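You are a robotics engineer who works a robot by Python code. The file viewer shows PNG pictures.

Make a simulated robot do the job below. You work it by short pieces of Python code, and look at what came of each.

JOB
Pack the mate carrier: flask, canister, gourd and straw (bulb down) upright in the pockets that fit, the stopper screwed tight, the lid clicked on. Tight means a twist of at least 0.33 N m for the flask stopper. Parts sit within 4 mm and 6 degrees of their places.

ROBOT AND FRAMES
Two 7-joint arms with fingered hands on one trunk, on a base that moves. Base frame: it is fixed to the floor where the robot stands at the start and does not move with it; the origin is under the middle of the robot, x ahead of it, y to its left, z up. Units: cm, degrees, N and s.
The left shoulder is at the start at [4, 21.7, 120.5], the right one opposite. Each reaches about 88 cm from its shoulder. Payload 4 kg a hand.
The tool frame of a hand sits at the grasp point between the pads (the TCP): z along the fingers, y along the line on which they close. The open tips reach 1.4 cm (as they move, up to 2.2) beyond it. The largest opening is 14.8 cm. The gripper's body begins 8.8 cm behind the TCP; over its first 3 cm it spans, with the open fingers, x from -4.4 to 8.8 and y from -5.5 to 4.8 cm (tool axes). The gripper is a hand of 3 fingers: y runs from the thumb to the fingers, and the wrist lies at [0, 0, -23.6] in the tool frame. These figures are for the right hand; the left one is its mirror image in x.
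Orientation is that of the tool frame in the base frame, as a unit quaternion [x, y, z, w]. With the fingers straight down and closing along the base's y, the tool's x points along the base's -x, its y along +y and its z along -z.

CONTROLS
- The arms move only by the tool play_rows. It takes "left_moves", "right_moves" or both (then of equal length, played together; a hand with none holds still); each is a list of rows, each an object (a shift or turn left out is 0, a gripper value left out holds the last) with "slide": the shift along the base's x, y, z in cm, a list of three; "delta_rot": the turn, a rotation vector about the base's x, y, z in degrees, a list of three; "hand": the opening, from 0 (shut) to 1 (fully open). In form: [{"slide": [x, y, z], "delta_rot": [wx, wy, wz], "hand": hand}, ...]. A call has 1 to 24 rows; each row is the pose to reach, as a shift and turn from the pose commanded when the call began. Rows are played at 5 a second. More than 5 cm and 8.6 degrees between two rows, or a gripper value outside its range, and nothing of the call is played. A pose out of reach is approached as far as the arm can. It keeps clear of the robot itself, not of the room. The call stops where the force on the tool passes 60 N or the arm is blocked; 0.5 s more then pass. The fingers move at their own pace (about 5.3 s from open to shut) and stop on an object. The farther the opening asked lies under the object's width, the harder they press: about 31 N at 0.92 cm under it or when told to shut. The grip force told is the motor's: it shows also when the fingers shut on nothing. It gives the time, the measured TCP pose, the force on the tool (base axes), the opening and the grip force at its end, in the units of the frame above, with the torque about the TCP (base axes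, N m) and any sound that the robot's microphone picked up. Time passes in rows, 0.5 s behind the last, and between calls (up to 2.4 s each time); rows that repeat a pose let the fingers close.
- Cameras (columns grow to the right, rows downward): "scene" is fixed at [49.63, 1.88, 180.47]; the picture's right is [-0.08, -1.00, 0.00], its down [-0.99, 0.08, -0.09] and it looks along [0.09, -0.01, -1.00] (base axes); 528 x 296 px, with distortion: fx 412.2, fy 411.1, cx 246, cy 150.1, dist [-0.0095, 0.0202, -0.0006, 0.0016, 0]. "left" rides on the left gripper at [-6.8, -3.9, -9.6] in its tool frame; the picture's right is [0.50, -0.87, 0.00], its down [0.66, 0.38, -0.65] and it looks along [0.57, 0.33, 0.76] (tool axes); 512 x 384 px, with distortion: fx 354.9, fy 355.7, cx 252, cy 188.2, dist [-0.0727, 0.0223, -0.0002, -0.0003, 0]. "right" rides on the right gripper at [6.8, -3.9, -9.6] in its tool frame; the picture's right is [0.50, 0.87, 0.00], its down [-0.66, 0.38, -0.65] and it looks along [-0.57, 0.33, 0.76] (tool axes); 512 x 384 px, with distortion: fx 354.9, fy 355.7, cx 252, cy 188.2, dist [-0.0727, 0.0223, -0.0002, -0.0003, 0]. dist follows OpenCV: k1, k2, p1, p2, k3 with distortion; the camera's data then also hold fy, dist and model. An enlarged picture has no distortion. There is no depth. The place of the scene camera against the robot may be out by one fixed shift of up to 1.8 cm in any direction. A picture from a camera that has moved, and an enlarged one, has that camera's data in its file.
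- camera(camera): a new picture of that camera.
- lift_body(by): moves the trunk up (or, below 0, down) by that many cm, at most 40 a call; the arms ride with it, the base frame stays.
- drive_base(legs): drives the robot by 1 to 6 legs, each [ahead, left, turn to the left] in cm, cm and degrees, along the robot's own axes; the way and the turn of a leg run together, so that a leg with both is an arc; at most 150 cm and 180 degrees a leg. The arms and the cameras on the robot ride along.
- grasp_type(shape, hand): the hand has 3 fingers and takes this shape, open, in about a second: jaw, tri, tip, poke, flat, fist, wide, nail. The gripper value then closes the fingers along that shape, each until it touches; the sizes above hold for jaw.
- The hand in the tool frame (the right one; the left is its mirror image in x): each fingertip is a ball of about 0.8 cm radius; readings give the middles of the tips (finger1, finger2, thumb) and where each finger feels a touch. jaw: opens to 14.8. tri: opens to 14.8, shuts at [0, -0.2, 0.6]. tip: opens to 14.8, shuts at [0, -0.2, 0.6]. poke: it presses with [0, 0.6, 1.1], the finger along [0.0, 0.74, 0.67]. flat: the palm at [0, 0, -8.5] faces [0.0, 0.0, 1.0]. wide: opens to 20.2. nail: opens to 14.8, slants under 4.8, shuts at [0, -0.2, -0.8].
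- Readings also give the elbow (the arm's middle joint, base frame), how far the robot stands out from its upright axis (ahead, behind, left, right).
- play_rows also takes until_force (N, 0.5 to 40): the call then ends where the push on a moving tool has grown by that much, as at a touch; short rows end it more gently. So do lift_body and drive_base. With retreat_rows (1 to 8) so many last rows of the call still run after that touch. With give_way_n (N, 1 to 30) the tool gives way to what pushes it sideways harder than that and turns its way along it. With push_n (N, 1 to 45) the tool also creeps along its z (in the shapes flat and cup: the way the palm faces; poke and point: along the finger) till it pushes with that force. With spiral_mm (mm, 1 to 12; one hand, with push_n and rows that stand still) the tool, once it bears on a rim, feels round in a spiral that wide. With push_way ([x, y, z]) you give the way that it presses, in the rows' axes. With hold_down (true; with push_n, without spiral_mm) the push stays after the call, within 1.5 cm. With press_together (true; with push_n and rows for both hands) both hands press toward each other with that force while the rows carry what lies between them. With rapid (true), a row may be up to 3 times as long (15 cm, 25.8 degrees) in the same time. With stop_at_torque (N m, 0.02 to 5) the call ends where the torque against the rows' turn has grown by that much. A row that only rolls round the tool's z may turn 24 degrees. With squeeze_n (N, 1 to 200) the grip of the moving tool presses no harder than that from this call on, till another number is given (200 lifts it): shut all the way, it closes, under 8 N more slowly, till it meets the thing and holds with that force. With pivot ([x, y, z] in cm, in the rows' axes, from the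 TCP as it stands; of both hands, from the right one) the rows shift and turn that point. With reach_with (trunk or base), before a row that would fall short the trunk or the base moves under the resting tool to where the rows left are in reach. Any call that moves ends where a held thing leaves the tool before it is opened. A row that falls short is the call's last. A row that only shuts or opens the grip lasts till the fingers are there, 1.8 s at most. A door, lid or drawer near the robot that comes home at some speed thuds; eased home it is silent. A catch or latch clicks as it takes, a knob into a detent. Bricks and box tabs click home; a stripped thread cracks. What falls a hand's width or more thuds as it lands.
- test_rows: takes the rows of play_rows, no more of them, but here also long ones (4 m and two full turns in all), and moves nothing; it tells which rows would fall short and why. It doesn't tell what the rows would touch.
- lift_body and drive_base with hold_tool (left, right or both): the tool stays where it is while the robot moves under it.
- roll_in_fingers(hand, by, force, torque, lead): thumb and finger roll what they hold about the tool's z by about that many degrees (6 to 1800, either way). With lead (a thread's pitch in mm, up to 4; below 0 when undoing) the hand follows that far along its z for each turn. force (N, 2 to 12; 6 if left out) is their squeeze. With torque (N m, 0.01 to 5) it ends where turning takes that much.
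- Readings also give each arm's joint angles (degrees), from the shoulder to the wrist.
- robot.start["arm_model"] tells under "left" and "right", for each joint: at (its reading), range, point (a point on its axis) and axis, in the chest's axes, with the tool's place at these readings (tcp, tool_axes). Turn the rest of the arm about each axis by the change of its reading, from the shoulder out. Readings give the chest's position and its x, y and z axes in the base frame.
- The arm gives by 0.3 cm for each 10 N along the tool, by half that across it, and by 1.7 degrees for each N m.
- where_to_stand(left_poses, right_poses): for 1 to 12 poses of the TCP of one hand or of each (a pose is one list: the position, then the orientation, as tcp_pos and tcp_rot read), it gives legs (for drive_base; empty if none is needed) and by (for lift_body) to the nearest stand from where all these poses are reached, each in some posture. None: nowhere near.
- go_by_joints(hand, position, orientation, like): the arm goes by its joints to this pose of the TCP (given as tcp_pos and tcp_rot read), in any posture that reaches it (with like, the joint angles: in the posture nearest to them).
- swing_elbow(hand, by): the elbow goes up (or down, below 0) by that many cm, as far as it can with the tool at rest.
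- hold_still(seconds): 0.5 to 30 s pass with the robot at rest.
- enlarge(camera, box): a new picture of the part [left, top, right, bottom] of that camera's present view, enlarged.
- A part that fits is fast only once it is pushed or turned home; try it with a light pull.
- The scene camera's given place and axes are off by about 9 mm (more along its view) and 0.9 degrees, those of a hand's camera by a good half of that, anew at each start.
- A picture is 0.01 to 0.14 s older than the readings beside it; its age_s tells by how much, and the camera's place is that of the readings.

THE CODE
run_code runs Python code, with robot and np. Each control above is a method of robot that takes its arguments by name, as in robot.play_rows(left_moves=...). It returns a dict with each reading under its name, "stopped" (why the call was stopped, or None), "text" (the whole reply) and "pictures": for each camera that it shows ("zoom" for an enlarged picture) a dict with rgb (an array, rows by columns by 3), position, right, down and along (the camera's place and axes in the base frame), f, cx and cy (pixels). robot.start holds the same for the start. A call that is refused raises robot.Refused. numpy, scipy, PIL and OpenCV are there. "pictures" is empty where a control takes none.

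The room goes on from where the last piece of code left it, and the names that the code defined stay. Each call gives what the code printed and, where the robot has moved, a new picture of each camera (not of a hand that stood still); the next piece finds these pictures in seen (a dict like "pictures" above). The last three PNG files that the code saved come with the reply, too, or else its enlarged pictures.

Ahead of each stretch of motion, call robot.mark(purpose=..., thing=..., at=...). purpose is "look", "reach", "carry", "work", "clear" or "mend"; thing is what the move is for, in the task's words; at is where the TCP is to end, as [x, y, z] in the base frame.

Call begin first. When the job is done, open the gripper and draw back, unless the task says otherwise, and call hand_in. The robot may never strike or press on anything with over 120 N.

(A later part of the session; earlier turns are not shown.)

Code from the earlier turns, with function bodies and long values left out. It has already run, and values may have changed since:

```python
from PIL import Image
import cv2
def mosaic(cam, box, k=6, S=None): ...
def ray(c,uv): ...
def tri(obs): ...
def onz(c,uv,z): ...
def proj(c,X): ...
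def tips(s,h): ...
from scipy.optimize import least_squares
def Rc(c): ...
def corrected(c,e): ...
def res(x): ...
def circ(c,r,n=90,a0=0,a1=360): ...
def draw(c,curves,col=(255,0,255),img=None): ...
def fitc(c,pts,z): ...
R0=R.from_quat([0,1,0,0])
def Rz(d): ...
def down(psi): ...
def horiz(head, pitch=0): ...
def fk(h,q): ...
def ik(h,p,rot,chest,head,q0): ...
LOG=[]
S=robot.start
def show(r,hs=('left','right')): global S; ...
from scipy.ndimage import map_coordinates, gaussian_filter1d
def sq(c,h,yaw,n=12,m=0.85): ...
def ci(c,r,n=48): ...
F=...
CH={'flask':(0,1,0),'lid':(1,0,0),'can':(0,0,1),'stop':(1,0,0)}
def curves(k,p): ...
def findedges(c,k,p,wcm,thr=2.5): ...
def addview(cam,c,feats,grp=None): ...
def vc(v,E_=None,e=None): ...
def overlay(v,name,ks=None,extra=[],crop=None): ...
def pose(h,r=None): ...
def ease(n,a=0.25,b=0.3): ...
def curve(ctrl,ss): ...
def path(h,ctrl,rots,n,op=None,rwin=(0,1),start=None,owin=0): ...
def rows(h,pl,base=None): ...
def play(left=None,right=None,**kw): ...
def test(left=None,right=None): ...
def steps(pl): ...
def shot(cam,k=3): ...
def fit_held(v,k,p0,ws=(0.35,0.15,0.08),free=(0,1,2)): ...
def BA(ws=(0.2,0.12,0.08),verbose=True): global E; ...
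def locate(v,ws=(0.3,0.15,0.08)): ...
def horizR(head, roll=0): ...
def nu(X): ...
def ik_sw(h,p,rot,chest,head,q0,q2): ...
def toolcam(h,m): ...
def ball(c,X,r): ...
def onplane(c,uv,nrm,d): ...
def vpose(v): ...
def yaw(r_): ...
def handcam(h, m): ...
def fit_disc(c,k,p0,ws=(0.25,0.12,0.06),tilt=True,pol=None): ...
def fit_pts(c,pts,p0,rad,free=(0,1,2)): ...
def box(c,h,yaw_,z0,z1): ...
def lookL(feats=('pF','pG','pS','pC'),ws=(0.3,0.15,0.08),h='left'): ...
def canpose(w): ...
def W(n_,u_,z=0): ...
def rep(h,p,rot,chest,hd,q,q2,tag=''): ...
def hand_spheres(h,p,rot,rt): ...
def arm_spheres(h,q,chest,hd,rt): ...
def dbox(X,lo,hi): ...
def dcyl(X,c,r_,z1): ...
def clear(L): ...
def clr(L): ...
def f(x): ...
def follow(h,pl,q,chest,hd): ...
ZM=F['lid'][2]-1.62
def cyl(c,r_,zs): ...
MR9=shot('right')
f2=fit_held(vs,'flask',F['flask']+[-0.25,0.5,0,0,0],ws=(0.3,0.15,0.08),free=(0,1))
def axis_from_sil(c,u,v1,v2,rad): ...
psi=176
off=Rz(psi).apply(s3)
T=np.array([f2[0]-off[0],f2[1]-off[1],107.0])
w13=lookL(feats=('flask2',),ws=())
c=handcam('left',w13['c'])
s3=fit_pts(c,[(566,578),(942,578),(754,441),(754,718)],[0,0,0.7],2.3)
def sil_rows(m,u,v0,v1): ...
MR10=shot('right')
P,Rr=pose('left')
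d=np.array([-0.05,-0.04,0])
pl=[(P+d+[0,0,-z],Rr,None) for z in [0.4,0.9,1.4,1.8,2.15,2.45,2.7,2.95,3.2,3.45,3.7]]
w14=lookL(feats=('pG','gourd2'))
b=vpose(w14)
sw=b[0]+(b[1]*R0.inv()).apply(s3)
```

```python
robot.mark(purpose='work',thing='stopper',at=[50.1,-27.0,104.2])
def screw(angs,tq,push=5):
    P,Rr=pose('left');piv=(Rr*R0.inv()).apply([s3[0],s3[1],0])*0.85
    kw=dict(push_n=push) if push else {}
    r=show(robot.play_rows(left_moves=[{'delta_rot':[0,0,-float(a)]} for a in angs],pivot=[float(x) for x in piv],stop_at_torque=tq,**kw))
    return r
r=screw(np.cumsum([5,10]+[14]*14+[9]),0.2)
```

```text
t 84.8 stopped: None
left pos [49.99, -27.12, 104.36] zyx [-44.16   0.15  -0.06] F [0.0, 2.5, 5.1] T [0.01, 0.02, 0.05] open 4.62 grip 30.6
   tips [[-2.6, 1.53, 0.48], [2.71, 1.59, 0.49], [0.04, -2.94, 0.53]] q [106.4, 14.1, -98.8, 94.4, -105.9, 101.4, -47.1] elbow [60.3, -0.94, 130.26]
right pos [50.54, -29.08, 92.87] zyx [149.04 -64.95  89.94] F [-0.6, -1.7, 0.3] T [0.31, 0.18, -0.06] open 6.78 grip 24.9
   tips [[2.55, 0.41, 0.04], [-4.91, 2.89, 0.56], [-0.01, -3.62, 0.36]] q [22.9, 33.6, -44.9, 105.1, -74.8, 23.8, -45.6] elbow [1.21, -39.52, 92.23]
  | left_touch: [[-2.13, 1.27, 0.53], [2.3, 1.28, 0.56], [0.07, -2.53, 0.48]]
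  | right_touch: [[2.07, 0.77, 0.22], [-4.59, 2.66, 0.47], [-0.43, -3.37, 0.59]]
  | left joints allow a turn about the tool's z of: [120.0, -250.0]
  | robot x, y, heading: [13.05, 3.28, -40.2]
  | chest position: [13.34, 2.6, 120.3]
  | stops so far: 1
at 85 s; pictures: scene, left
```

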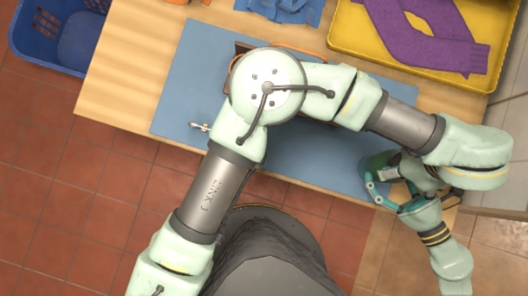

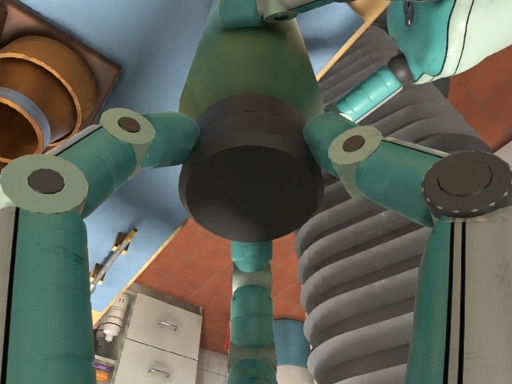

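```python
r=screw(np.cumsum([4.6]*24),0.42)
```

```text
t 90.2 stopped: None
left pos [49.8, -26.91, 104.23] zyx [-154.35   -0.17    0.27] F [0.8, 0.6, 3.2] T [0.03, 0.01, 0.05] open 4.62 grip 31.3
   tips [[-2.6, 1.53, 0.48], [2.71, 1.59, 0.49], [0.04, -2.94, 0.53]] q [111.0, 13.1, -105.3, 95.1, -98.7, 94.2, -155.1] elbow [59.51, -1.08, 132.54]
right pos [50.5, -29.05, 92.88] zyx [149.23 -64.95  89.75] F [-0.8, -0.5, 0.6] T [0.04, 0.02, -0.03] open 6.78 grip 24.9
   tips [[2.38, 0.48, 0.14], [-4.95, 2.87, 0.54], [-0.01, -3.62, 0.36]] q [22.9, 33.6, -44.9, 105.2, -74.9, 23.8, -45.9] elbow [0.87, -39.47, 92.03]
  | left_touch: [[-2.2, 1.36, 0.48], [2.36, 1.29, 0.63], [0.07, -2.51, 0.54]]
  | right_touch: [[1.99, 0.79, 0.15], [-4.61, 2.6, 0.48], [-0.37, -3.25, 0.49]]
  | left joints allow a turn about the tool's z of: [10.0, -360.0]
  | robot x, y, heading: [13.05, 3.28, -40.2]
  | chest position: [13.34, 2.55, 120.29]
  | stops so far: 1
at 90 s; pictures: scene, left
```

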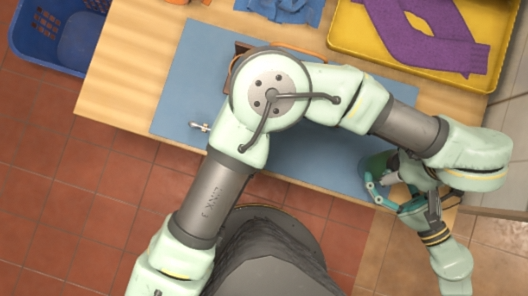

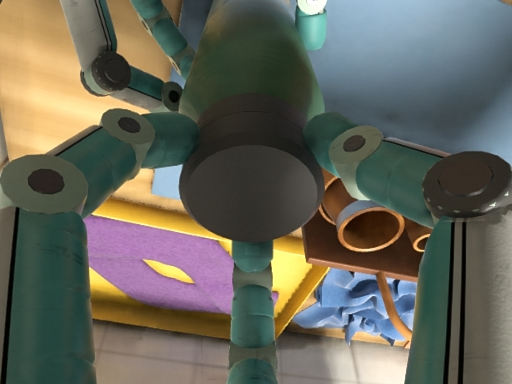

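```python
w15=lookL(feats=('pG','gourd2','pS'))
b=vpose(w15);sw=b[0]+(b[1]*R0.inv()).apply(s3);print('stopper',sw)
P,Rr=pose('left');piv=(Rr*R0.inv()).apply([s3[0],s3[1],0])*0.85
rw=[{'hand':6.3/14.8,'slide':[0,0,0.05]}]
angs=np.cumsum([8,17,23,23,23,23,20,13])
for a in angs: rw.append({'delta_rot':[0,0,float(a)],'slide':[0,0,0.05],'hand':6.3/14.8})
rw+=[{'delta_rot':[0,0,float(angs[-1])],'slide':[0,0,0.05],'hand':0}]*2
try:
    r=show(robot.play_rows(left_moves=rw,pivot=[float(x) for x in piv]))
except robot.Refused as e: print(e)
```

```text
view [-0.   -0.02 -0.04 -0.04  0.06 -0.  ] 145
hand [ 49.87 -26.9  104.24] [-154.24   -0.23    0.28]
stopper [ 50.07 -27.   105.05]
t 95.7 stopped: None
left pos [50.09, -27.07, 104.11] zyx [-4.7  -0.    0.11] F [0.6, -0.6, -0.4] T [-0.04, -0.06, -0.05] open 4.72 grip 30.6
   tips [[-2.71, 1.52, 0.48], [2.7, 1.64, 0.64], [0.03, -2.88, 0.5]] q [105.0, 14.4, -97.2, 94.7, -108.3, 103.3, -7.8] elbow [60.71, -1.01, 129.19]
right pos [50.54, -29.04, 92.89] zyx [149.29 -64.88  89.51] F [-0.4, 0.9, 0.0] T [-0.07, 0.0, 0.01] open 6.76 grip 25.1
   tips [[2.38, 0.48, 0.14], [-4.92, 2.87, 0.45], [-0.01, -3.62, 0.36]] q [23.0, 33.7, -45.1, 105.3, -75.1, 23.8, -45.8] elbow [0.87, -39.47, 92.03]
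  | left_mean force: [-0.54, -0.29, 0.08]
  | left_touch: [[-2.21, 1.4, 0.51], [2.25, 1.38, 0.51], [-0.11, -2.4, 0.37]]
  | right_mean force: [0.19, 0.27, -0.01]
  | right_touch: [[2.01, 0.79, 0.18], [-4.74, 2.64, 0.51], [-0.4, -3.31, 0.46]]
  | left joints allow a turn about the tool's z of: [160.0, -210.0]
  | robot x, y, heading: [13.05, 3.28, -40.2]
  | chest position: [13.27, 2.48, 120.37]
  | stops so far: 1
at 96 s; pictures: scene, left, 610_zoom.png, 611_zoom.png, 612_zoom.png
```

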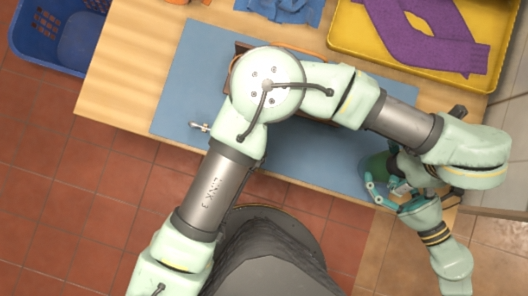

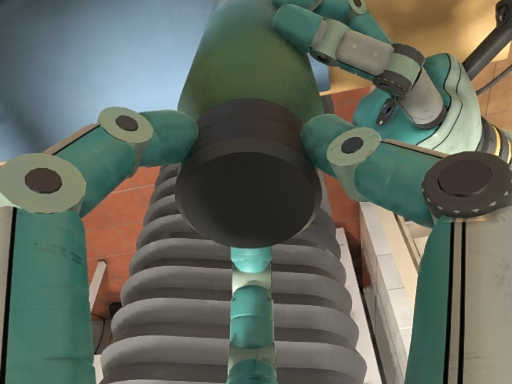

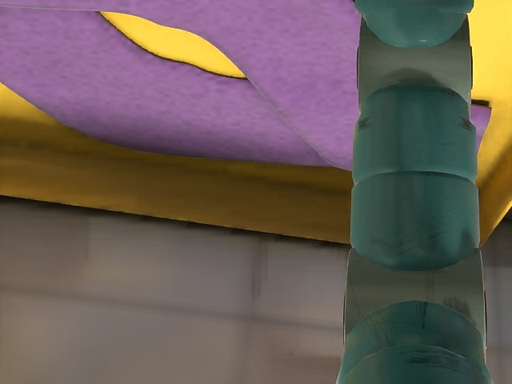

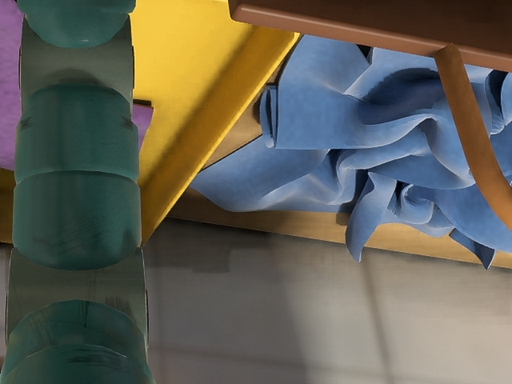

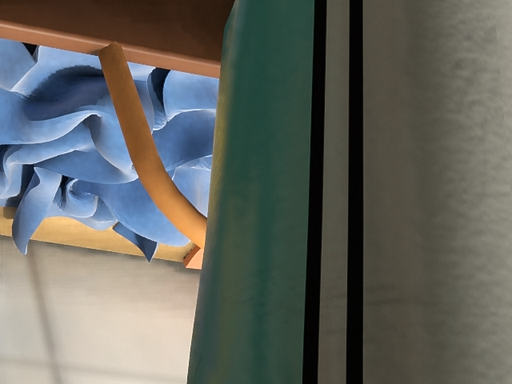

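```python
r=screw(np.cumsum([4.5]*24),0.42)
```

```text
t 101.1 stopped: None
left pos [49.77, -27.05, 103.7] zyx [-112.59   -0.41    0.  ] F [-0.8, 1.7, 3.8] T [-0.04, -0.09, 0.1] open 4.72 grip 31.2
   tips [[-2.63, 1.5, 0.49], [2.72, 1.49, 0.51], [0.03, -2.88, 0.5]] q [109.8, 13.3, -104.3, 95.4, -100.5, 94.8, -112.8] elbow [59.66, -0.88, 131.79]
right pos [50.52, -29.07, 92.88] zyx [149.16 -64.93  89.82] F [1.4, -1.9, 0.7] T [0.2, 0.07, -0.06] open 6.66 grip 24.8
   tips [[2.38, 0.48, 0.14], [-5.03, 2.94, 0.54], [0.0, -3.48, 0.39]] q [22.9, 33.5, -44.9, 105.1, -74.9, 23.8, -45.8] elbow [1.12, -39.2, 92.05]
  | left_touch: [[-2.27, 1.41, 0.37], [2.41, 1.31, 0.41], [0.05, -2.36, 0.32]]
  | right_touch: [[1.85, 0.71, 0.17], [-4.6, 2.68, 0.58], [-0.44, -3.28, 0.53]]
  | left joints allow a turn about the tool's z of: [60.0, -320.0]
  | robot x, y, heading: [13.05, 3.28, -40.2]
  | chest position: [13.3, 2.55, 120.28]
  | stops so far: 1
at 101 s; pictures: scene, left
```

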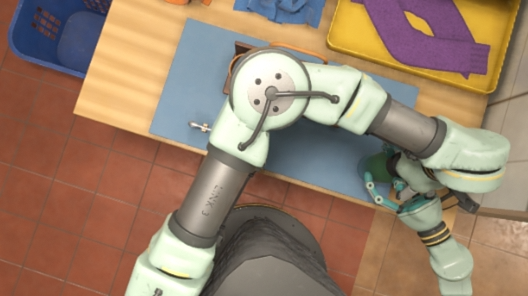

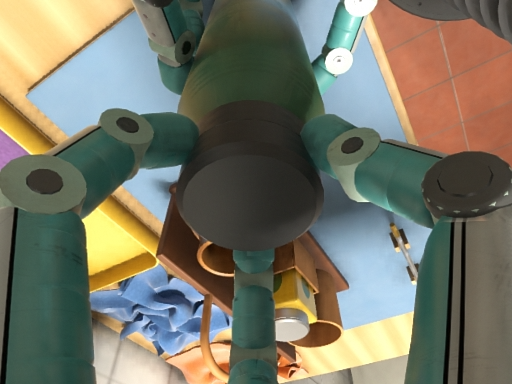

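```python
w16=lookL(feats=('pG','gourd2','pS','pF','lid2','pC'))
im=np.clip(w16['c']['rgb']*1.8,0,255).astype(np.uint8)
Image.fromarray(im[200:800,350:1200]).save('o2.png')
overlay(w16,'o.png',extra=cyl(f2,3.37,[ZM,90,95,99.7]))
CH['stop']=(1,0,0)
def fit_stop(m,p0):
    # top face and bevel rim, edges of either sign
    c=handcam('left',m);g=cv2.GaussianBlur(np.log(m['rgb'].astype(np.float32)+10),(0,0),1.2);p=np.array(p0,float)
    for w in (9,5,3):
        ob=[]
        for rad,dz,a0,a1 in((2.3,0,0,360),(2.56,-0.27,-130,70)):
            Pn=circ([0,0,dz],rad,48,a0,a1);a=proj(c,Pn+p);t=np.gradient(a,axis=0);t/=np.linalg.norm(t,axis=1)[:,None];n=np.c_[-t[:,1],t[:,0]]
            ss=np.arange(-w,w+.01,.25);Q=a[:,None]+ss[None,:,None]*n[:,None]
            d=sum(np.abs(gaussian_filter1d(map_coordinates(g[...,i],[Q[...,1],Q[...,0]],order=1),3,axis=1,order=1,mode='nearest')) for i in range(3))
            ob.append((Pn,Q[np.arange(len(Q)),d.argmax(1)],n))
        o=least_squares(lambda x:np.concatenate([((proj(c,Pn+x)-q)*n).sum(1) for Pn,q,n in ob]),p,loss='cauchy',f_scale=1);p=o.x
    print('stopper in hand',p,np.median(np.abs(o.fun)));return p
for w,p0 in((w14,s3),(w15,s3),(w16,[0,0.1,1.25])):
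    p=fit_stop(w['c'],p0);b=vpose(w);print(b[0]+(b[1]*R0.inv()).apply(p))
```

```text
view [0.08 0.02 0.03 0.05 0.11 0.01] 175
hand [ 49.82 -27.   103.82] [-112.41   -0.18    0.05]
stopper in hand [-0.03  0.12  0.9 ] 0.6113372364359193
[ 50.07 -26.92 105.51]
stopper in hand [-0.02  0.11  0.93] 0.6265891117948668
[ 49.93 -26.99 105.17]
stopper in hand [-0.07  0.22  1.3 ] 0.5472962669079253
[ 50.04 -27.02 105.13]
at 101 s; pictures: o2.png, o.png
```

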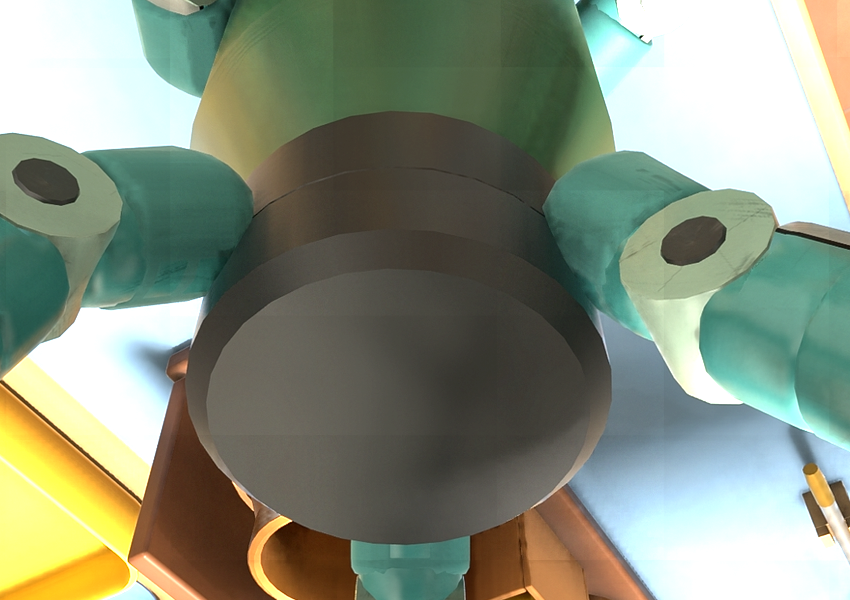

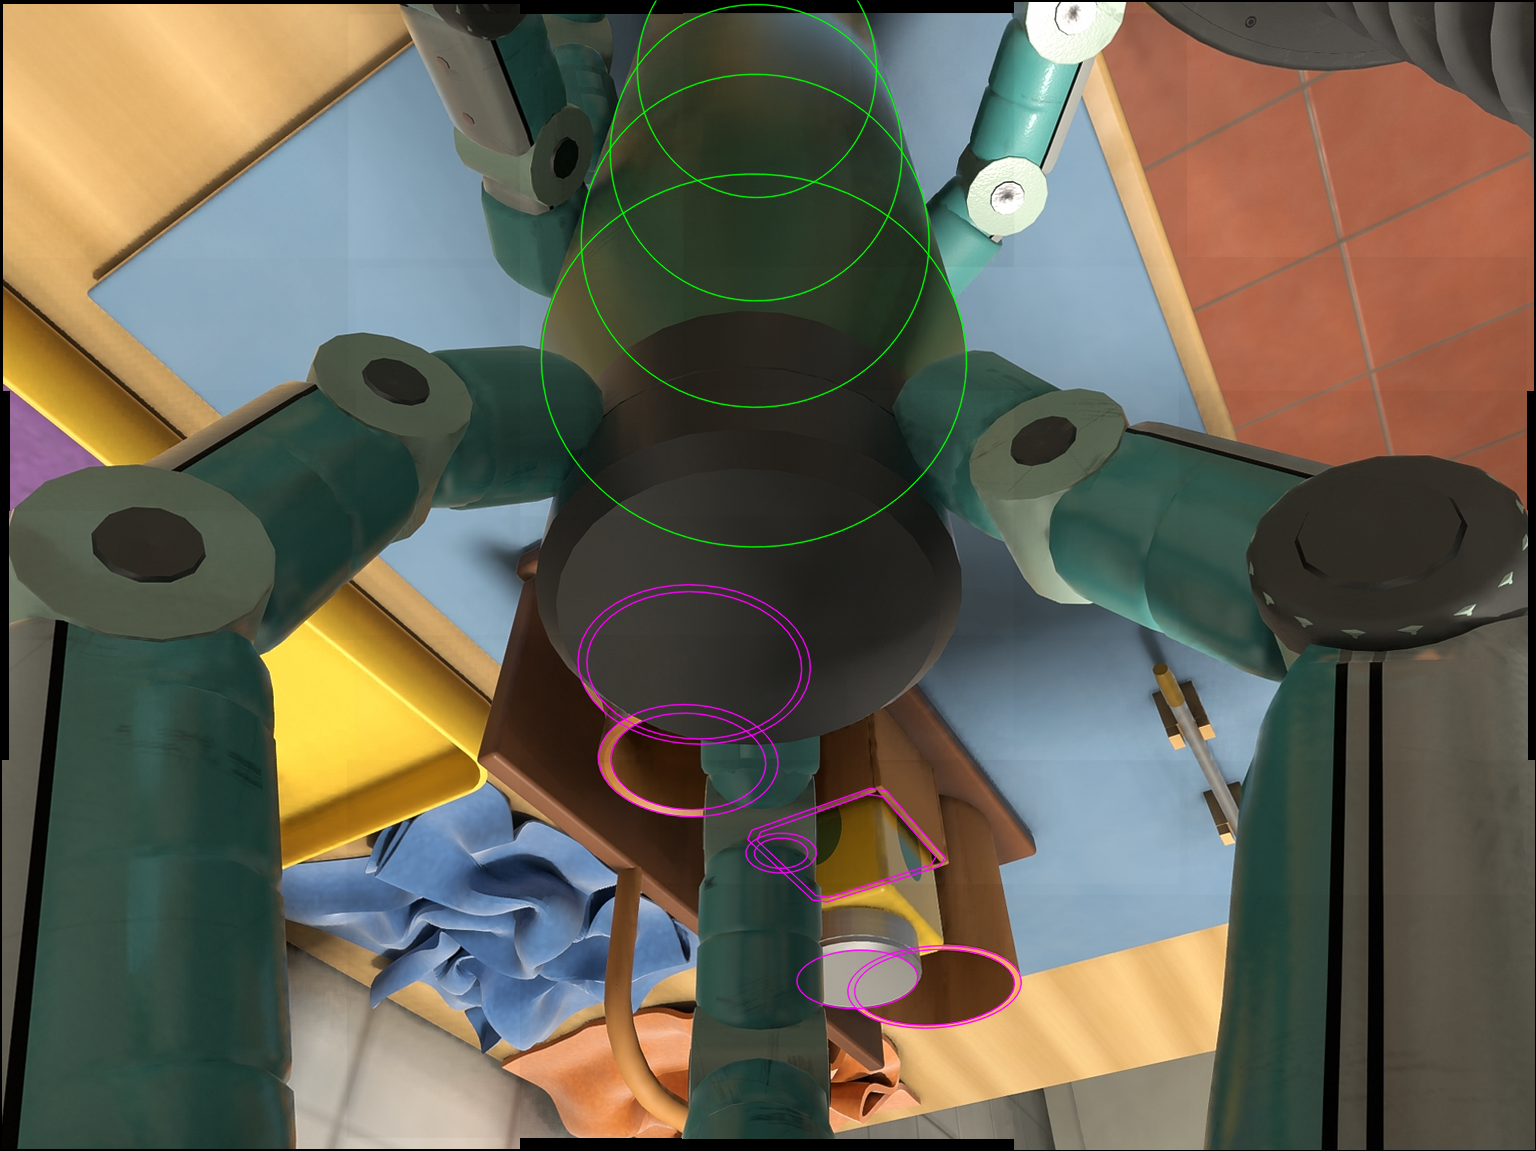

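```python
s3=np.array([-0.07,0.2,1.3])
r=screw(np.cumsum([3.0]*17),0.36)
```

```text
t 104.9 stopped: None
left pos [49.74, -26.84, 103.77] zyx [-163.32   -0.47   -0.05] F [-0.4, 0.5, 4.1] T [-0.06, 0.0, 0.06] open 4.7 grip 30.8
   tips [[-2.68, 1.57, 0.38], [2.7, 1.61, 0.57], [0.03, -2.88, 0.5]] q [111.3, 13.2, -106.6, 95.9, -98.0, 92.1, -162.8] elbow [59.77, -1.0, 132.57]
right pos [50.53, -29.06, 92.87] zyx [149.54 -64.98  89.95] F [-0.3, -1.8, 0.0] T [0.04, 0.01, -0.03] open 6.66 grip 24.7
   tips [[2.38, 0.48, 0.14], [-5.09, 2.91, 0.51], [0.0, -3.48, 0.39]] q [22.9, 33.5, -44.8, 105.1, -74.9, 23.8, -46.0] elbow [1.12, -39.2, 92.05]
  | left_touch: [[-2.14, 1.3, 0.43], [2.29, 1.42, 0.46], [-0.02, -2.41, 0.24]]
  | right_touch: [[1.82, 0.82, 0.18], [-4.69, 2.53, 0.55], [-0.43, -3.29, 0.51]]
  | left joints allow a turn about the tool's z of: [0.0, -360.0]
  | robot x, y, heading: [13.05, 3.28, -40.2]
  | chest position: [13.31, 2.55, 120.28]
  | stops so far: 1
at 105 s; pictures: scene, left
```

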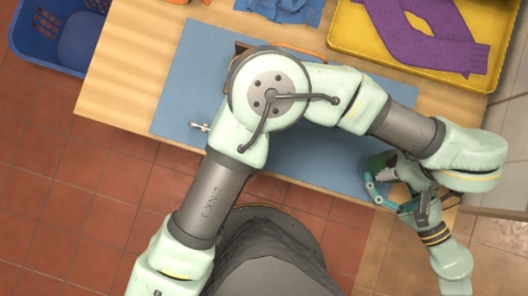

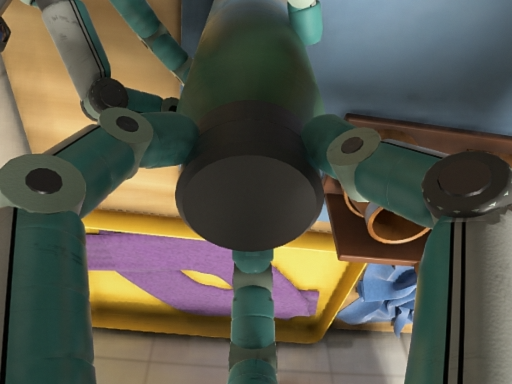

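```python
w17=lookL(feats=('pG','gourd2','pS'))
for w,p0 in((w15,[0,.1,.93]),(w17,[0,0.2,1.3])):
    p=fit_stop(w['c'],p0);b=vpose(w);print(b[0]+(b[1]*R0.inv()).apply(p))
def boost(a,g=0.55): return (255*(a/255.)**g).astype(np.uint8)
Image.fromarray(np.concatenate([boost(w['c']['rgb'][0:780,500:1010]) for w in(w14,w15,w17)],1)).save('o.png')
MS5,_=mosaic('scene',[340,125,450,215],k=6);vs=dict(cam='scene',c=MS5,feats=[],e=np.zeros(6))
im=draw(vc(vs),cyl(f2,3.37,[99.7])+cyl(f2,2.55,[102.1,104.8]),img=boost(MS5['rgb'],0.7))
Image.fromarray(cv2.resize(np.concatenate([boost(MS5['rgb'],0.7)[100:400,200:550],im[100:400,200:550]],1),None,fx=2.2,fy=2.2,interpolation=cv2.INTER_CUBIC)).save('o2.png')
MR11=shot('right');Image.fromarray(boost(MR11['rgb'],0.7)).save('o3.png')
for r_ in LOG[-6:]: print(r_['t'],r_['left_tcp_pos'],[l for l in r_['text'].split('\n') if 'heard' in l],list(r_['pictures']))
```

```text
view [-0.   -0.03  0.    0.06  0.04 -0.04] 77
hand [ 49.9  -26.72 103.72] [-163.2    -0.22   -0.09]
stopper in hand [-0.02  0.11  0.93] 0.6469505918831631
[ 49.93 -26.99 105.17]
stopper in hand [-0.06  0.22  1.32] 0.782354026358529
[ 50.02 -26.91 105.04]
81.0 [49.79, -26.89, 104.58] [] []
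84.8 [49.99, -27.12, 104.36] [] []
90.2 [49.8, -26.91, 104.23] [] []
95.7 [50.09, -27.07, 104.11] [] []
101.1 [49.77, -27.05, 103.7] [] []
104.9 [49.74, -26.84, 103.77] [] []
at 105 s; pictures: o.png, o2.png, o3.png
```

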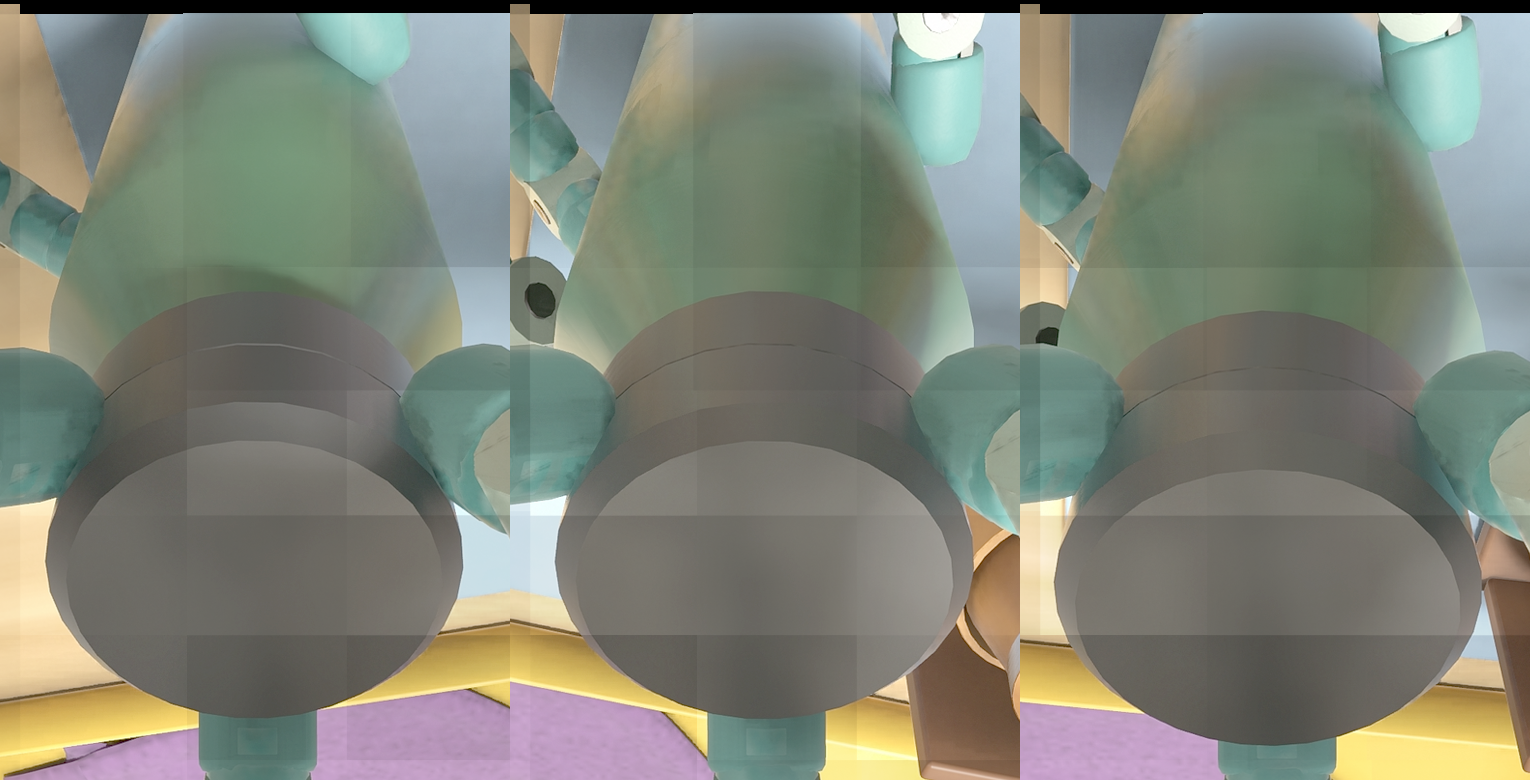

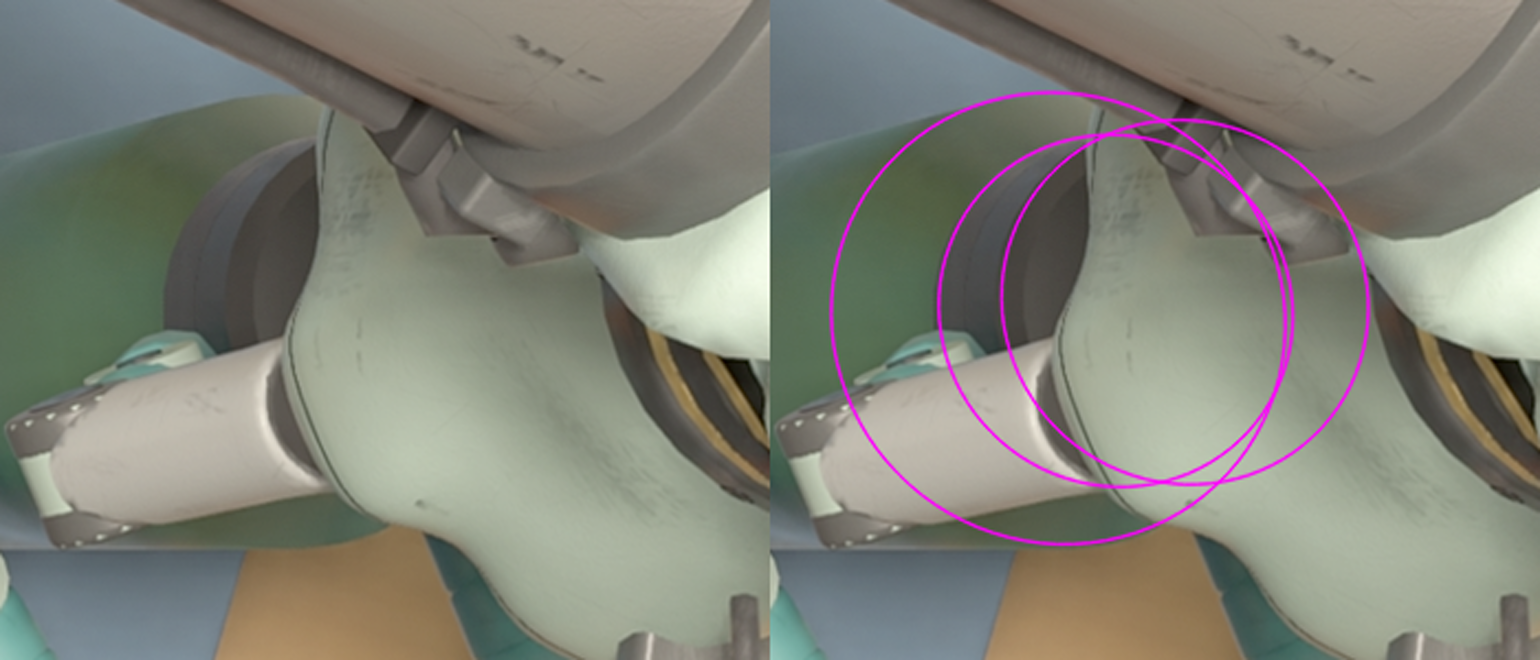

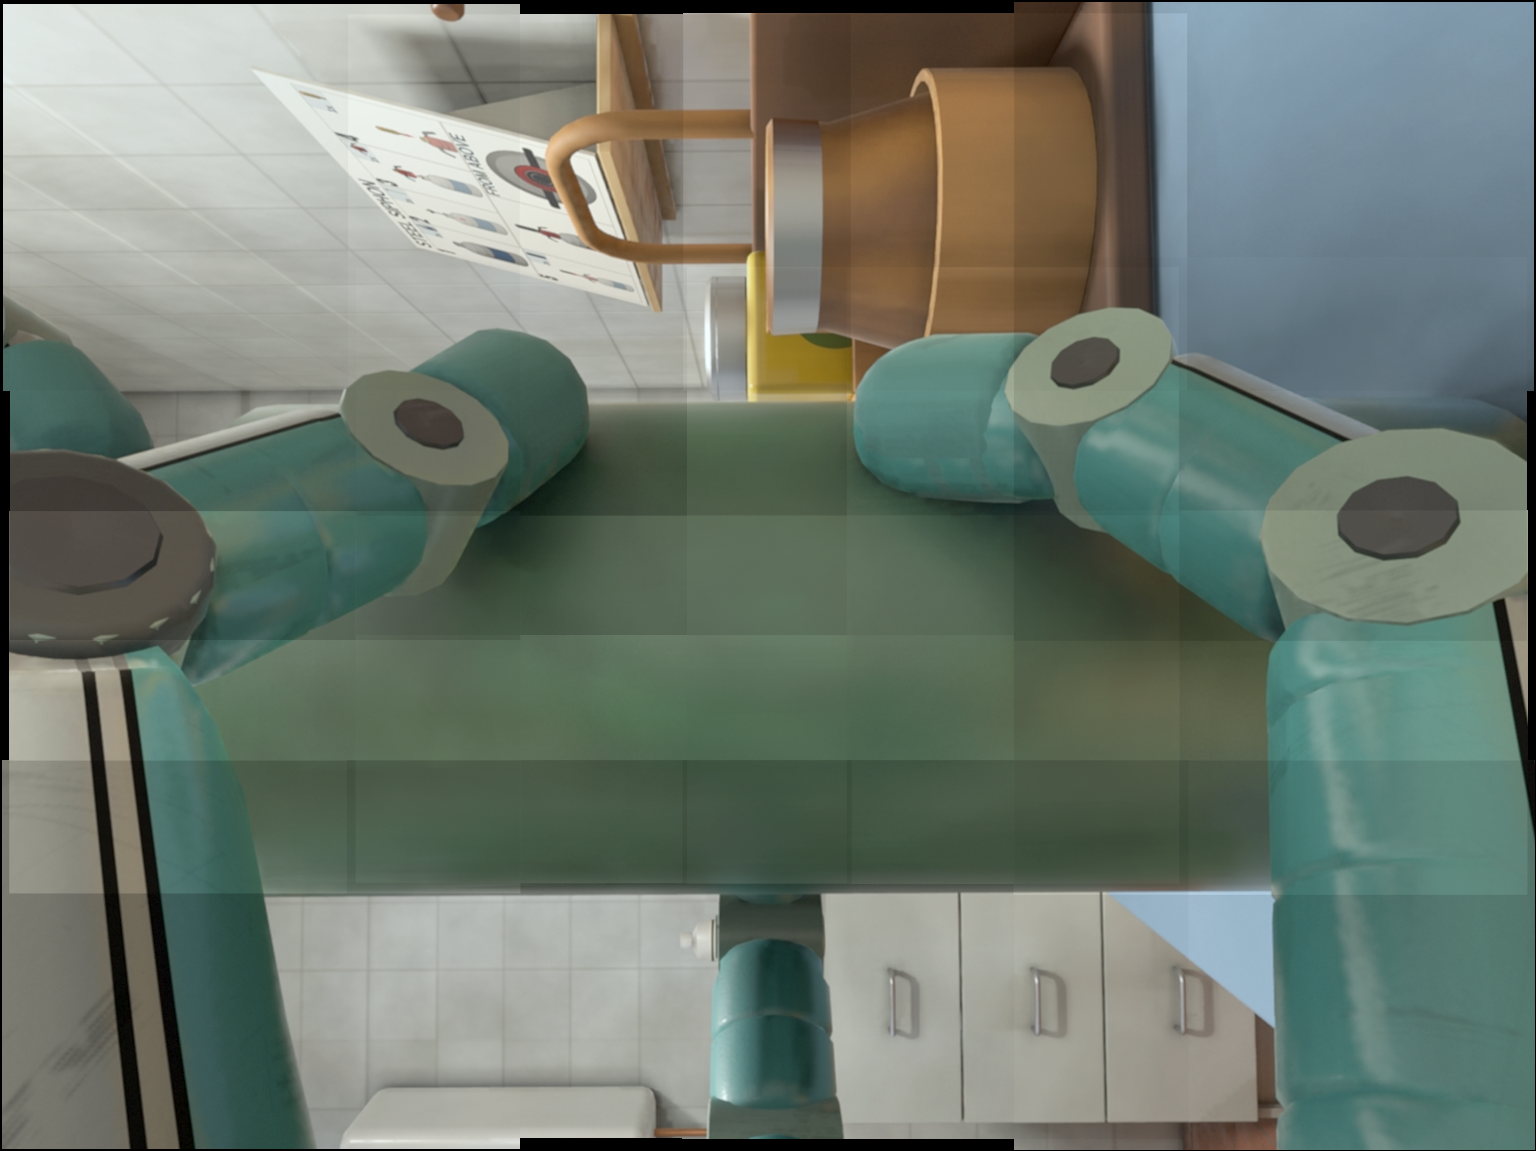

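```python
P,Rr=pose('left');piv=(Rr*R0.inv()).apply([s3[0],s3[1],0])*0.85
rw=[{'hand':6.3/14.8,'slide':[0,0,0.2]}]
angs=np.cumsum([9,19,23.5,23.5,23.5,23.5,23.5,23.5,20,11])
for a in angs: rw.append({'delta_rot':[0,0,float(a)],'slide':[0,0,0.45],'hand':6.3/14.8})
rw+=[{'delta_rot':[0,0,float(angs[-1])],'slide':[0,0,0.45],'hand':0}]*2
r=show(robot.play_rows(left_moves=rw,pivot=[float(x) for x in piv]),['left'])
if r['stopped'] is None and r['left_grip_force']>25:
    r=screw(np.cumsum([4.2]*24),0.42,push=4)
```

```text
Traceback (most recent call last):
  File "code61", line 7, in <module>
    r=show(robot.play_rows(left_moves=rw,pivot=[float(x) for x in piv]),['left'])
           ~~~~~~~~~~~~~~~^^^^^^^^^^^^^^^^^^^^^^^^^^^^^^^^^^^^^^^^^^^^^
Refused: row 2 steps farther than a row can; nothing moved
at 105 s; pictures: scene
```

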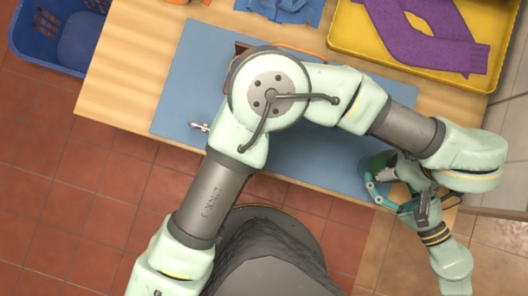

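```python
rw=[{'hand':6.3/14.8,'slide':[0,0,0.05]}]
angs=np.cumsum([8,19,23,23,23,23,23,23,21,13])
for a in angs: rw.append({'delta_rot':[0,0,float(a)],'slide':[0,0,0.45],'hand':6.3/14.8})
rw+=[{'delta_rot':[0,0,float(angs[-1])],'slide':[0,0,0.45],'hand':0}]*2
r=show(robot.play_rows(left_moves=rw,pivot=[float(x) for x in piv]),['left'])
if r['stopped'] is None and r['left_grip_force']>25:
    r=screw(np.cumsum([4.2]*24),0.42,push=4)
```

```text
t 110.6 stopped: None
left pos [50.17, -27.14, 103.99] zyx [35.53  0.25  0.04] F [0.4, -1.2, -0.6] T [-0.04, 0.0, -0.02] open 4.47 grip 31.0
   tips [[-2.83, 1.51, 0.54], [2.7, 1.61, 0.57], [-0.05, -2.58, 0.5]] q [104.1, 14.4, -96.2, 94.2, -109.2, 104.4, 31.6] elbow [60.73, -1.01, 128.89]
  | left_mean force: [0.82, -0.33, 0.5]
  | left_touch: [[-2.41, 1.47, 0.47], [2.25, 1.37, 0.56], [-0.13, -2.21, 0.49]]
  | right_mean force: [-0.38, 0.41, 0.47]
  | right_touch: [[1.89, 0.72, 0.21], [-4.74, 2.78, 0.52], [-0.39, -3.29, 0.48]]
  | left joints allow a turn about the tool's z of: [200.0, -170.0]
  | robot x, y, heading: [13.05, 3.28, -40.2]
  | chest position: [13.31, 2.52, 120.19]
  | stops so far: 1
t 115.9 stopped: None
left pos [49.7, -27.05, 103.82] zyx [-65.25   0.03   0.16] F [-3.1, 1.6, 4.9] T [0.01, -0.03, 0.0] open 4.5 grip 31.0
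   tips [[-2.83, 1.51, 0.54], [2.7, 1.61, 0.57], [-0.05, -2.58, 0.5]] q [108.9, 13.4, -103.1, 95.0, -101.5, 96.3, -66.3] elbow [59.89, -1.03, 131.05]
right pos [50.64, -28.95, 92.82] zyx [148.92 -64.87  89.88] F [2.8, -1.9, 0.2] T [0.34, 0.16, -0.1] open 6.62 grip 25.2
   tips [[2.45, 0.43, 0.11], [-4.96, 2.88, 0.52], [0.0, -3.48, 0.39]] q [23.2, 33.6, -45.2, 105.2, -75.0, 23.5, -44.9] elbow [1.08, -39.73, 92.25]
  | left_touch: [[-2.33, 1.54, 0.48], [2.23, 1.52, 0.47], [-0.1, -2.11, 0.5]]
  | right_touch: [[1.86, 0.67, 0.11], [-4.62, 2.69, 0.51], [-0.38, -3.32, 0.51]]
  | left joints allow a turn about the tool's z of: [100.0, -270.0]
  | robot x, y, heading: [13.04, 3.28, -40.2]
  | chest position: [13.24, 2.54, 120.08]
  | stops so far: 1
at 116 s; pictures: scene, left
```

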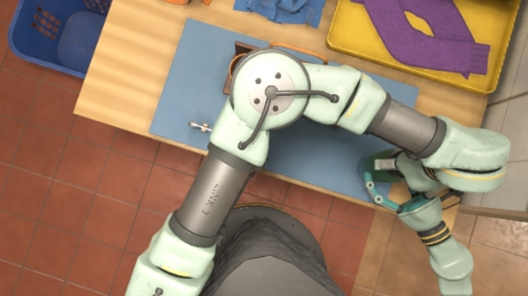

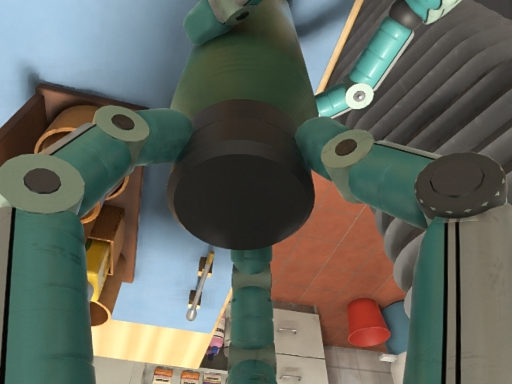

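```python
w18=lookL(feats=('pG','gourd2','pS','pF','pC'))
Image.fromarray(boost(w18['c']['rgb'])).save('o2.png')
c=handcam('left',w18['c'])
p=fit_stop(w18['c'],[0.0,0.55,1.1]);p=fit_stop(w18['c'],p);b=vpose(w18);print(b[0]+(b[1]*R0.inv()).apply(p))
im=draw(c,[circ(p,2.3),circ(p-[0,0,3.0],2.56),circ(p-[0,0,1.6],2.56)],img=boost(w18['c']['rgb']))
im=draw(vc(w18),cyl(f2,3.37,[ZM,90,95,99.7]),(0,255,0),im)
Image.fromarray(im[:800,300:1200]).save('o.png')
```

```text
view [ 0.1   0.01 -0.02 -0.1   0.23  0.12] 130
hand [ 49.78 -27.07 103.76] [-65.27   0.32   0.25]
stopper in hand [0.09 0.49 1.25] 0.8043704555769036
stopper in hand [0.09 0.49 1.25] 0.802648999115182
[ 50.27 -26.96 105.  ]
at 116 s; pictures: o2.png, o.png
```

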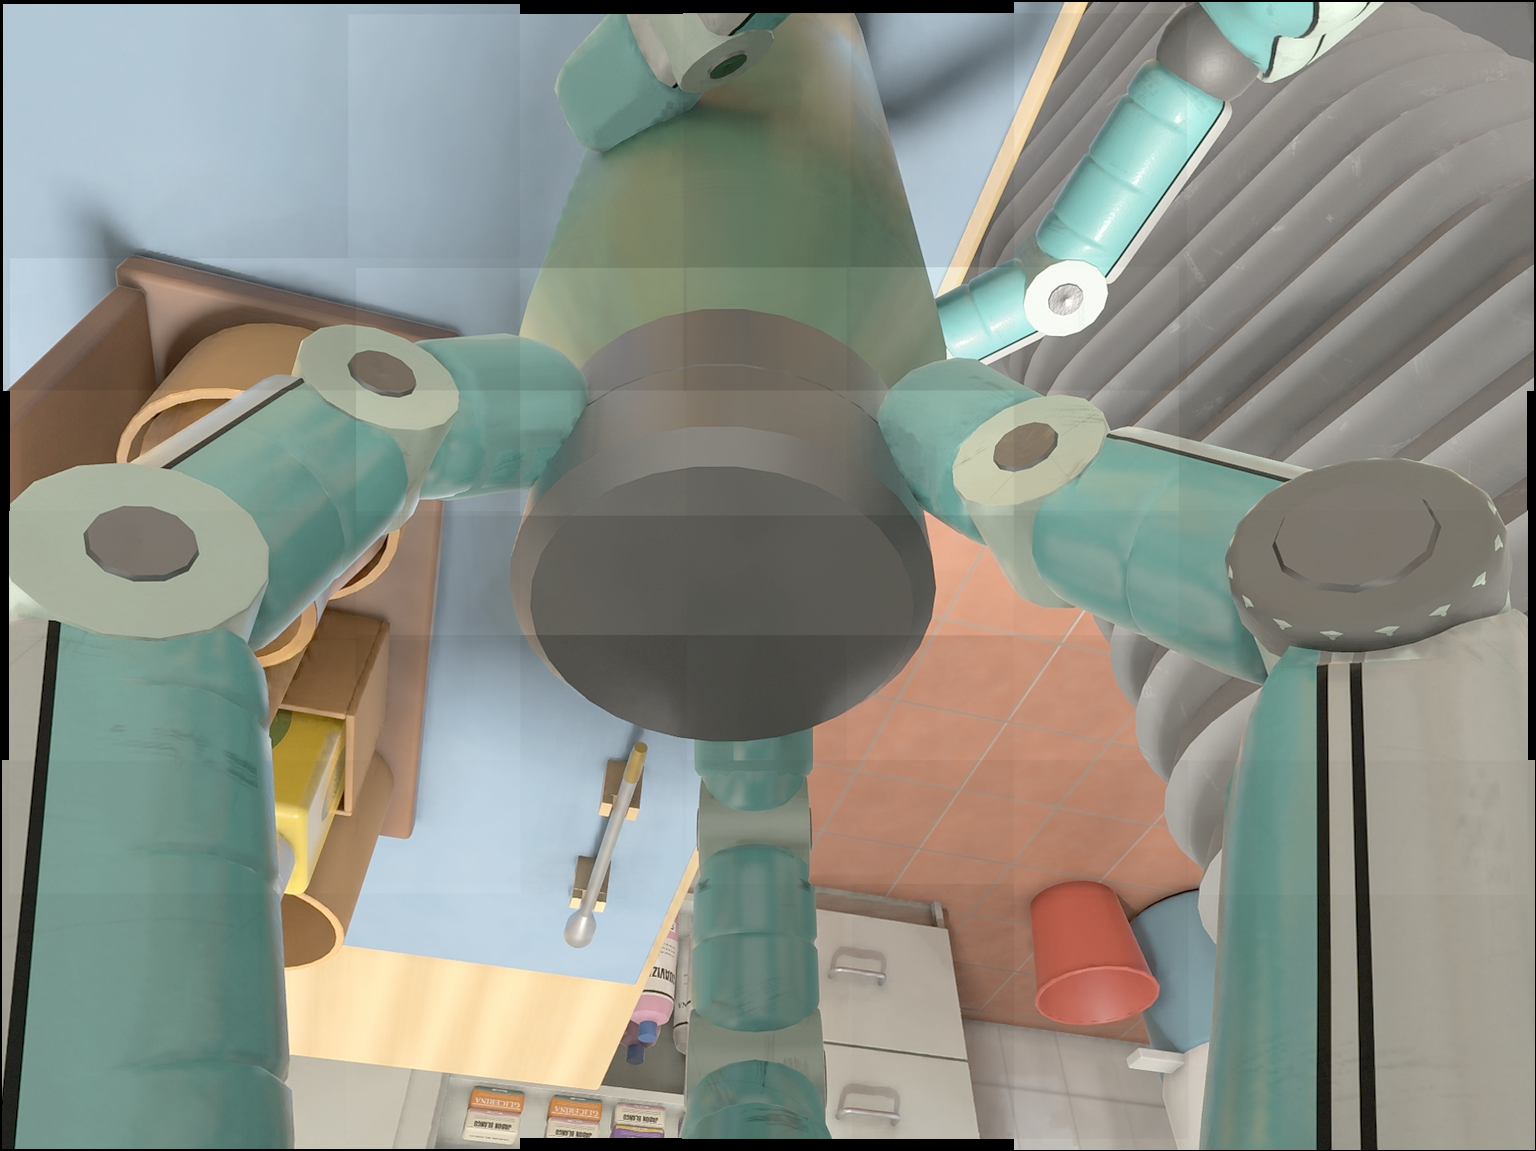

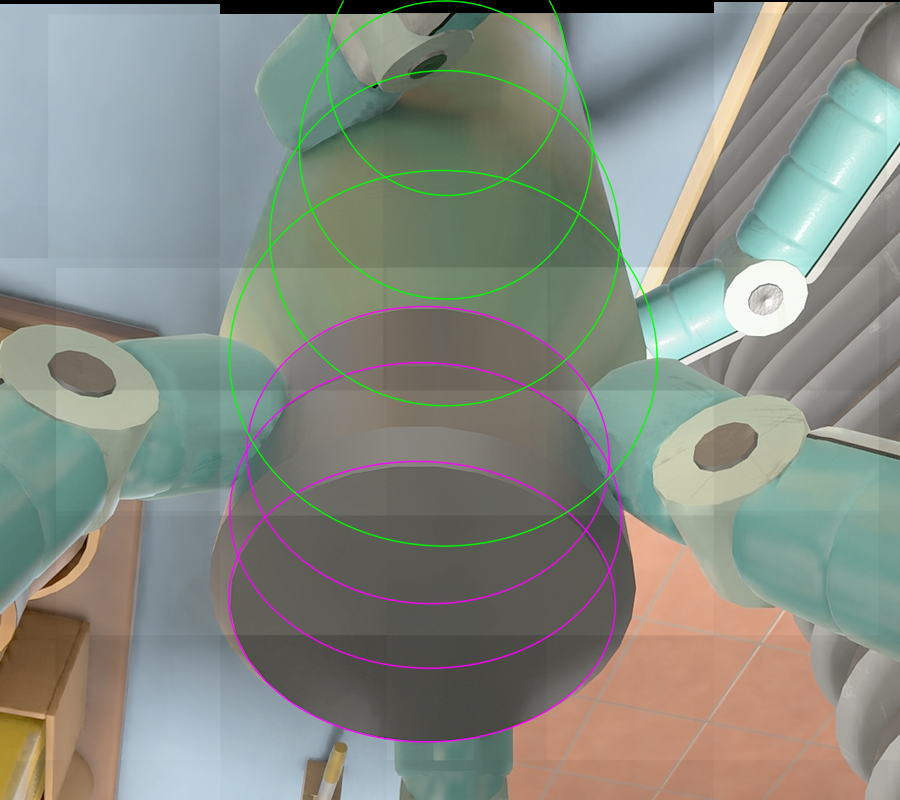

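```python
s3=np.array([0.03,0.52,1.2])
def screw(angs,tq,push=4,shift=(0,0,0)):
    P,Rr=pose('left');piv=(Rr*R0.inv()).apply([s3[0],s3[1],0])
    kw=dict(push_n=push) if push else {}
    return show(robot.play_rows(left_moves=[{'delta_rot':[0,0,-float(a)],'slide':[float(x)*min(1,(i+1)/3) for x in shift]} for i,a in enumerate(angs)],pivot=[float(x) for x in piv],stop_at_torque=tq,**kw))
r=screw(np.cumsum([4.2]*23),0.45,shift=(-0.25,0.05,0))
```

```text
t 120.9 stopped: None
left pos [49.95, -26.44, 103.72] zyx [-161.94   -0.3    -0.42] F [-0.1, -1.1, 2.9] T [-0.04, -0.02, 0.06] open 4.52 grip 30.5
   tips [[-2.78, 1.7, 0.58], [2.67, 1.67, 0.45], [-0.05, -2.58, 0.5]] q [112.0, 13.9, -107.4, 97.1, -97.3, 90.9, -160.9] elbow [59.62, -0.36, 132.87]
right pos [50.62, -28.92, 92.78] zyx [149.41 -65.09  89.94] F [0.1, 0.0, -0.3] T [0.08, -0.01, -0.06] open 6.63 grip 25.2
   tips [[2.23, 0.52, 0.1], [-5.07, 2.95, 0.61], [0.0, -3.48, 0.39]] q [23.0, 33.6, -45.1, 105.3, -75.1, 23.6, -45.5] elbow [1.11, -39.46, 91.96]
  | left_touch: [[-2.46, 1.49, 0.53], [2.26, 1.66, 0.49], [-0.11, -2.09, 0.51]]
  | right_touch: [[1.94, 0.74, 0.2], [-4.72, 2.58, 0.5], [-0.36, -3.31, 0.53]]
  | left joints allow a turn about the tool's z of: [10.0, -360.0]
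  | robot x, y, heading: [13.04, 3.28, -40.2]
  | chest position: [13.28, 2.5, 120.07]
  | stops so far: 1
at 121 s; pictures: scene, left
```

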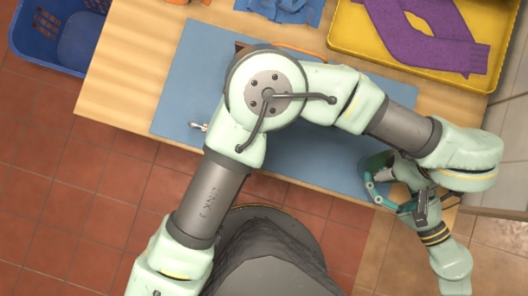

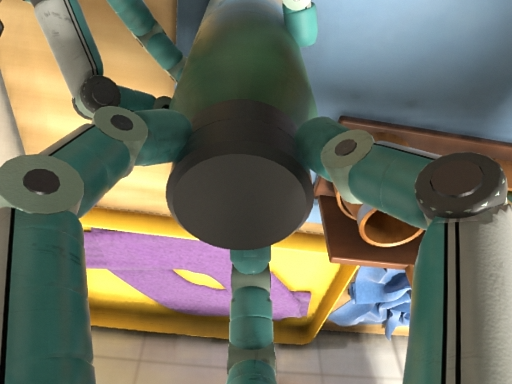

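```python
w19=lookL(feats=('pG','gourd2','pS'))
for w,p0 in((w15,[0,.1,.93]),(w17,[0,0.2,1.3]),(w19,[0.05,0.5,1.2])):
    p=fit_stop(w['c'],p0);b=vpose(w);print(b[0],b[0]+(b[1]*R0.inv()).apply(p))
Image.fromarray(np.concatenate([boost(w['c']['rgb'][0:780,480:990]) for w in(w15,w17,w19)],1)).save('o.png')
MS6,_=mosaic('scene',[340,125,450,215],k=6)
Image.fromarray(cv2.resize(np.concatenate([boost(MS5['rgb'],0.7)[100:400,200:550],boost(MS6['rgb'],0.7)[100:400,200:550]],0),None,fx=2.2,fy=2.2,interpolation=cv2.INTER_CUBIC)).save('o2.png')
```

```text
view [-0.01 -0.04 -0.02  0.16  0.04 -0.04] 86
hand [ 50.   -26.3  103.64] [-161.88   -0.18   -0.33]
stopper in hand [-0.02  0.11  0.93] 0.6469505918831631
[ 49.87 -26.9  104.24] [ 49.93 -26.99 105.17]
stopper in hand [-0.06  0.22  1.32] 0.782354026358529
[ 49.9  -26.72 103.72] [ 50.02 -26.91 105.04]
stopper in hand [0.1  0.52 1.25] 0.7786465041899873
[ 50.   -26.3  103.64] [ 50.06 -26.81 104.89]
at 121 s; pictures: o.png, o2.png
```

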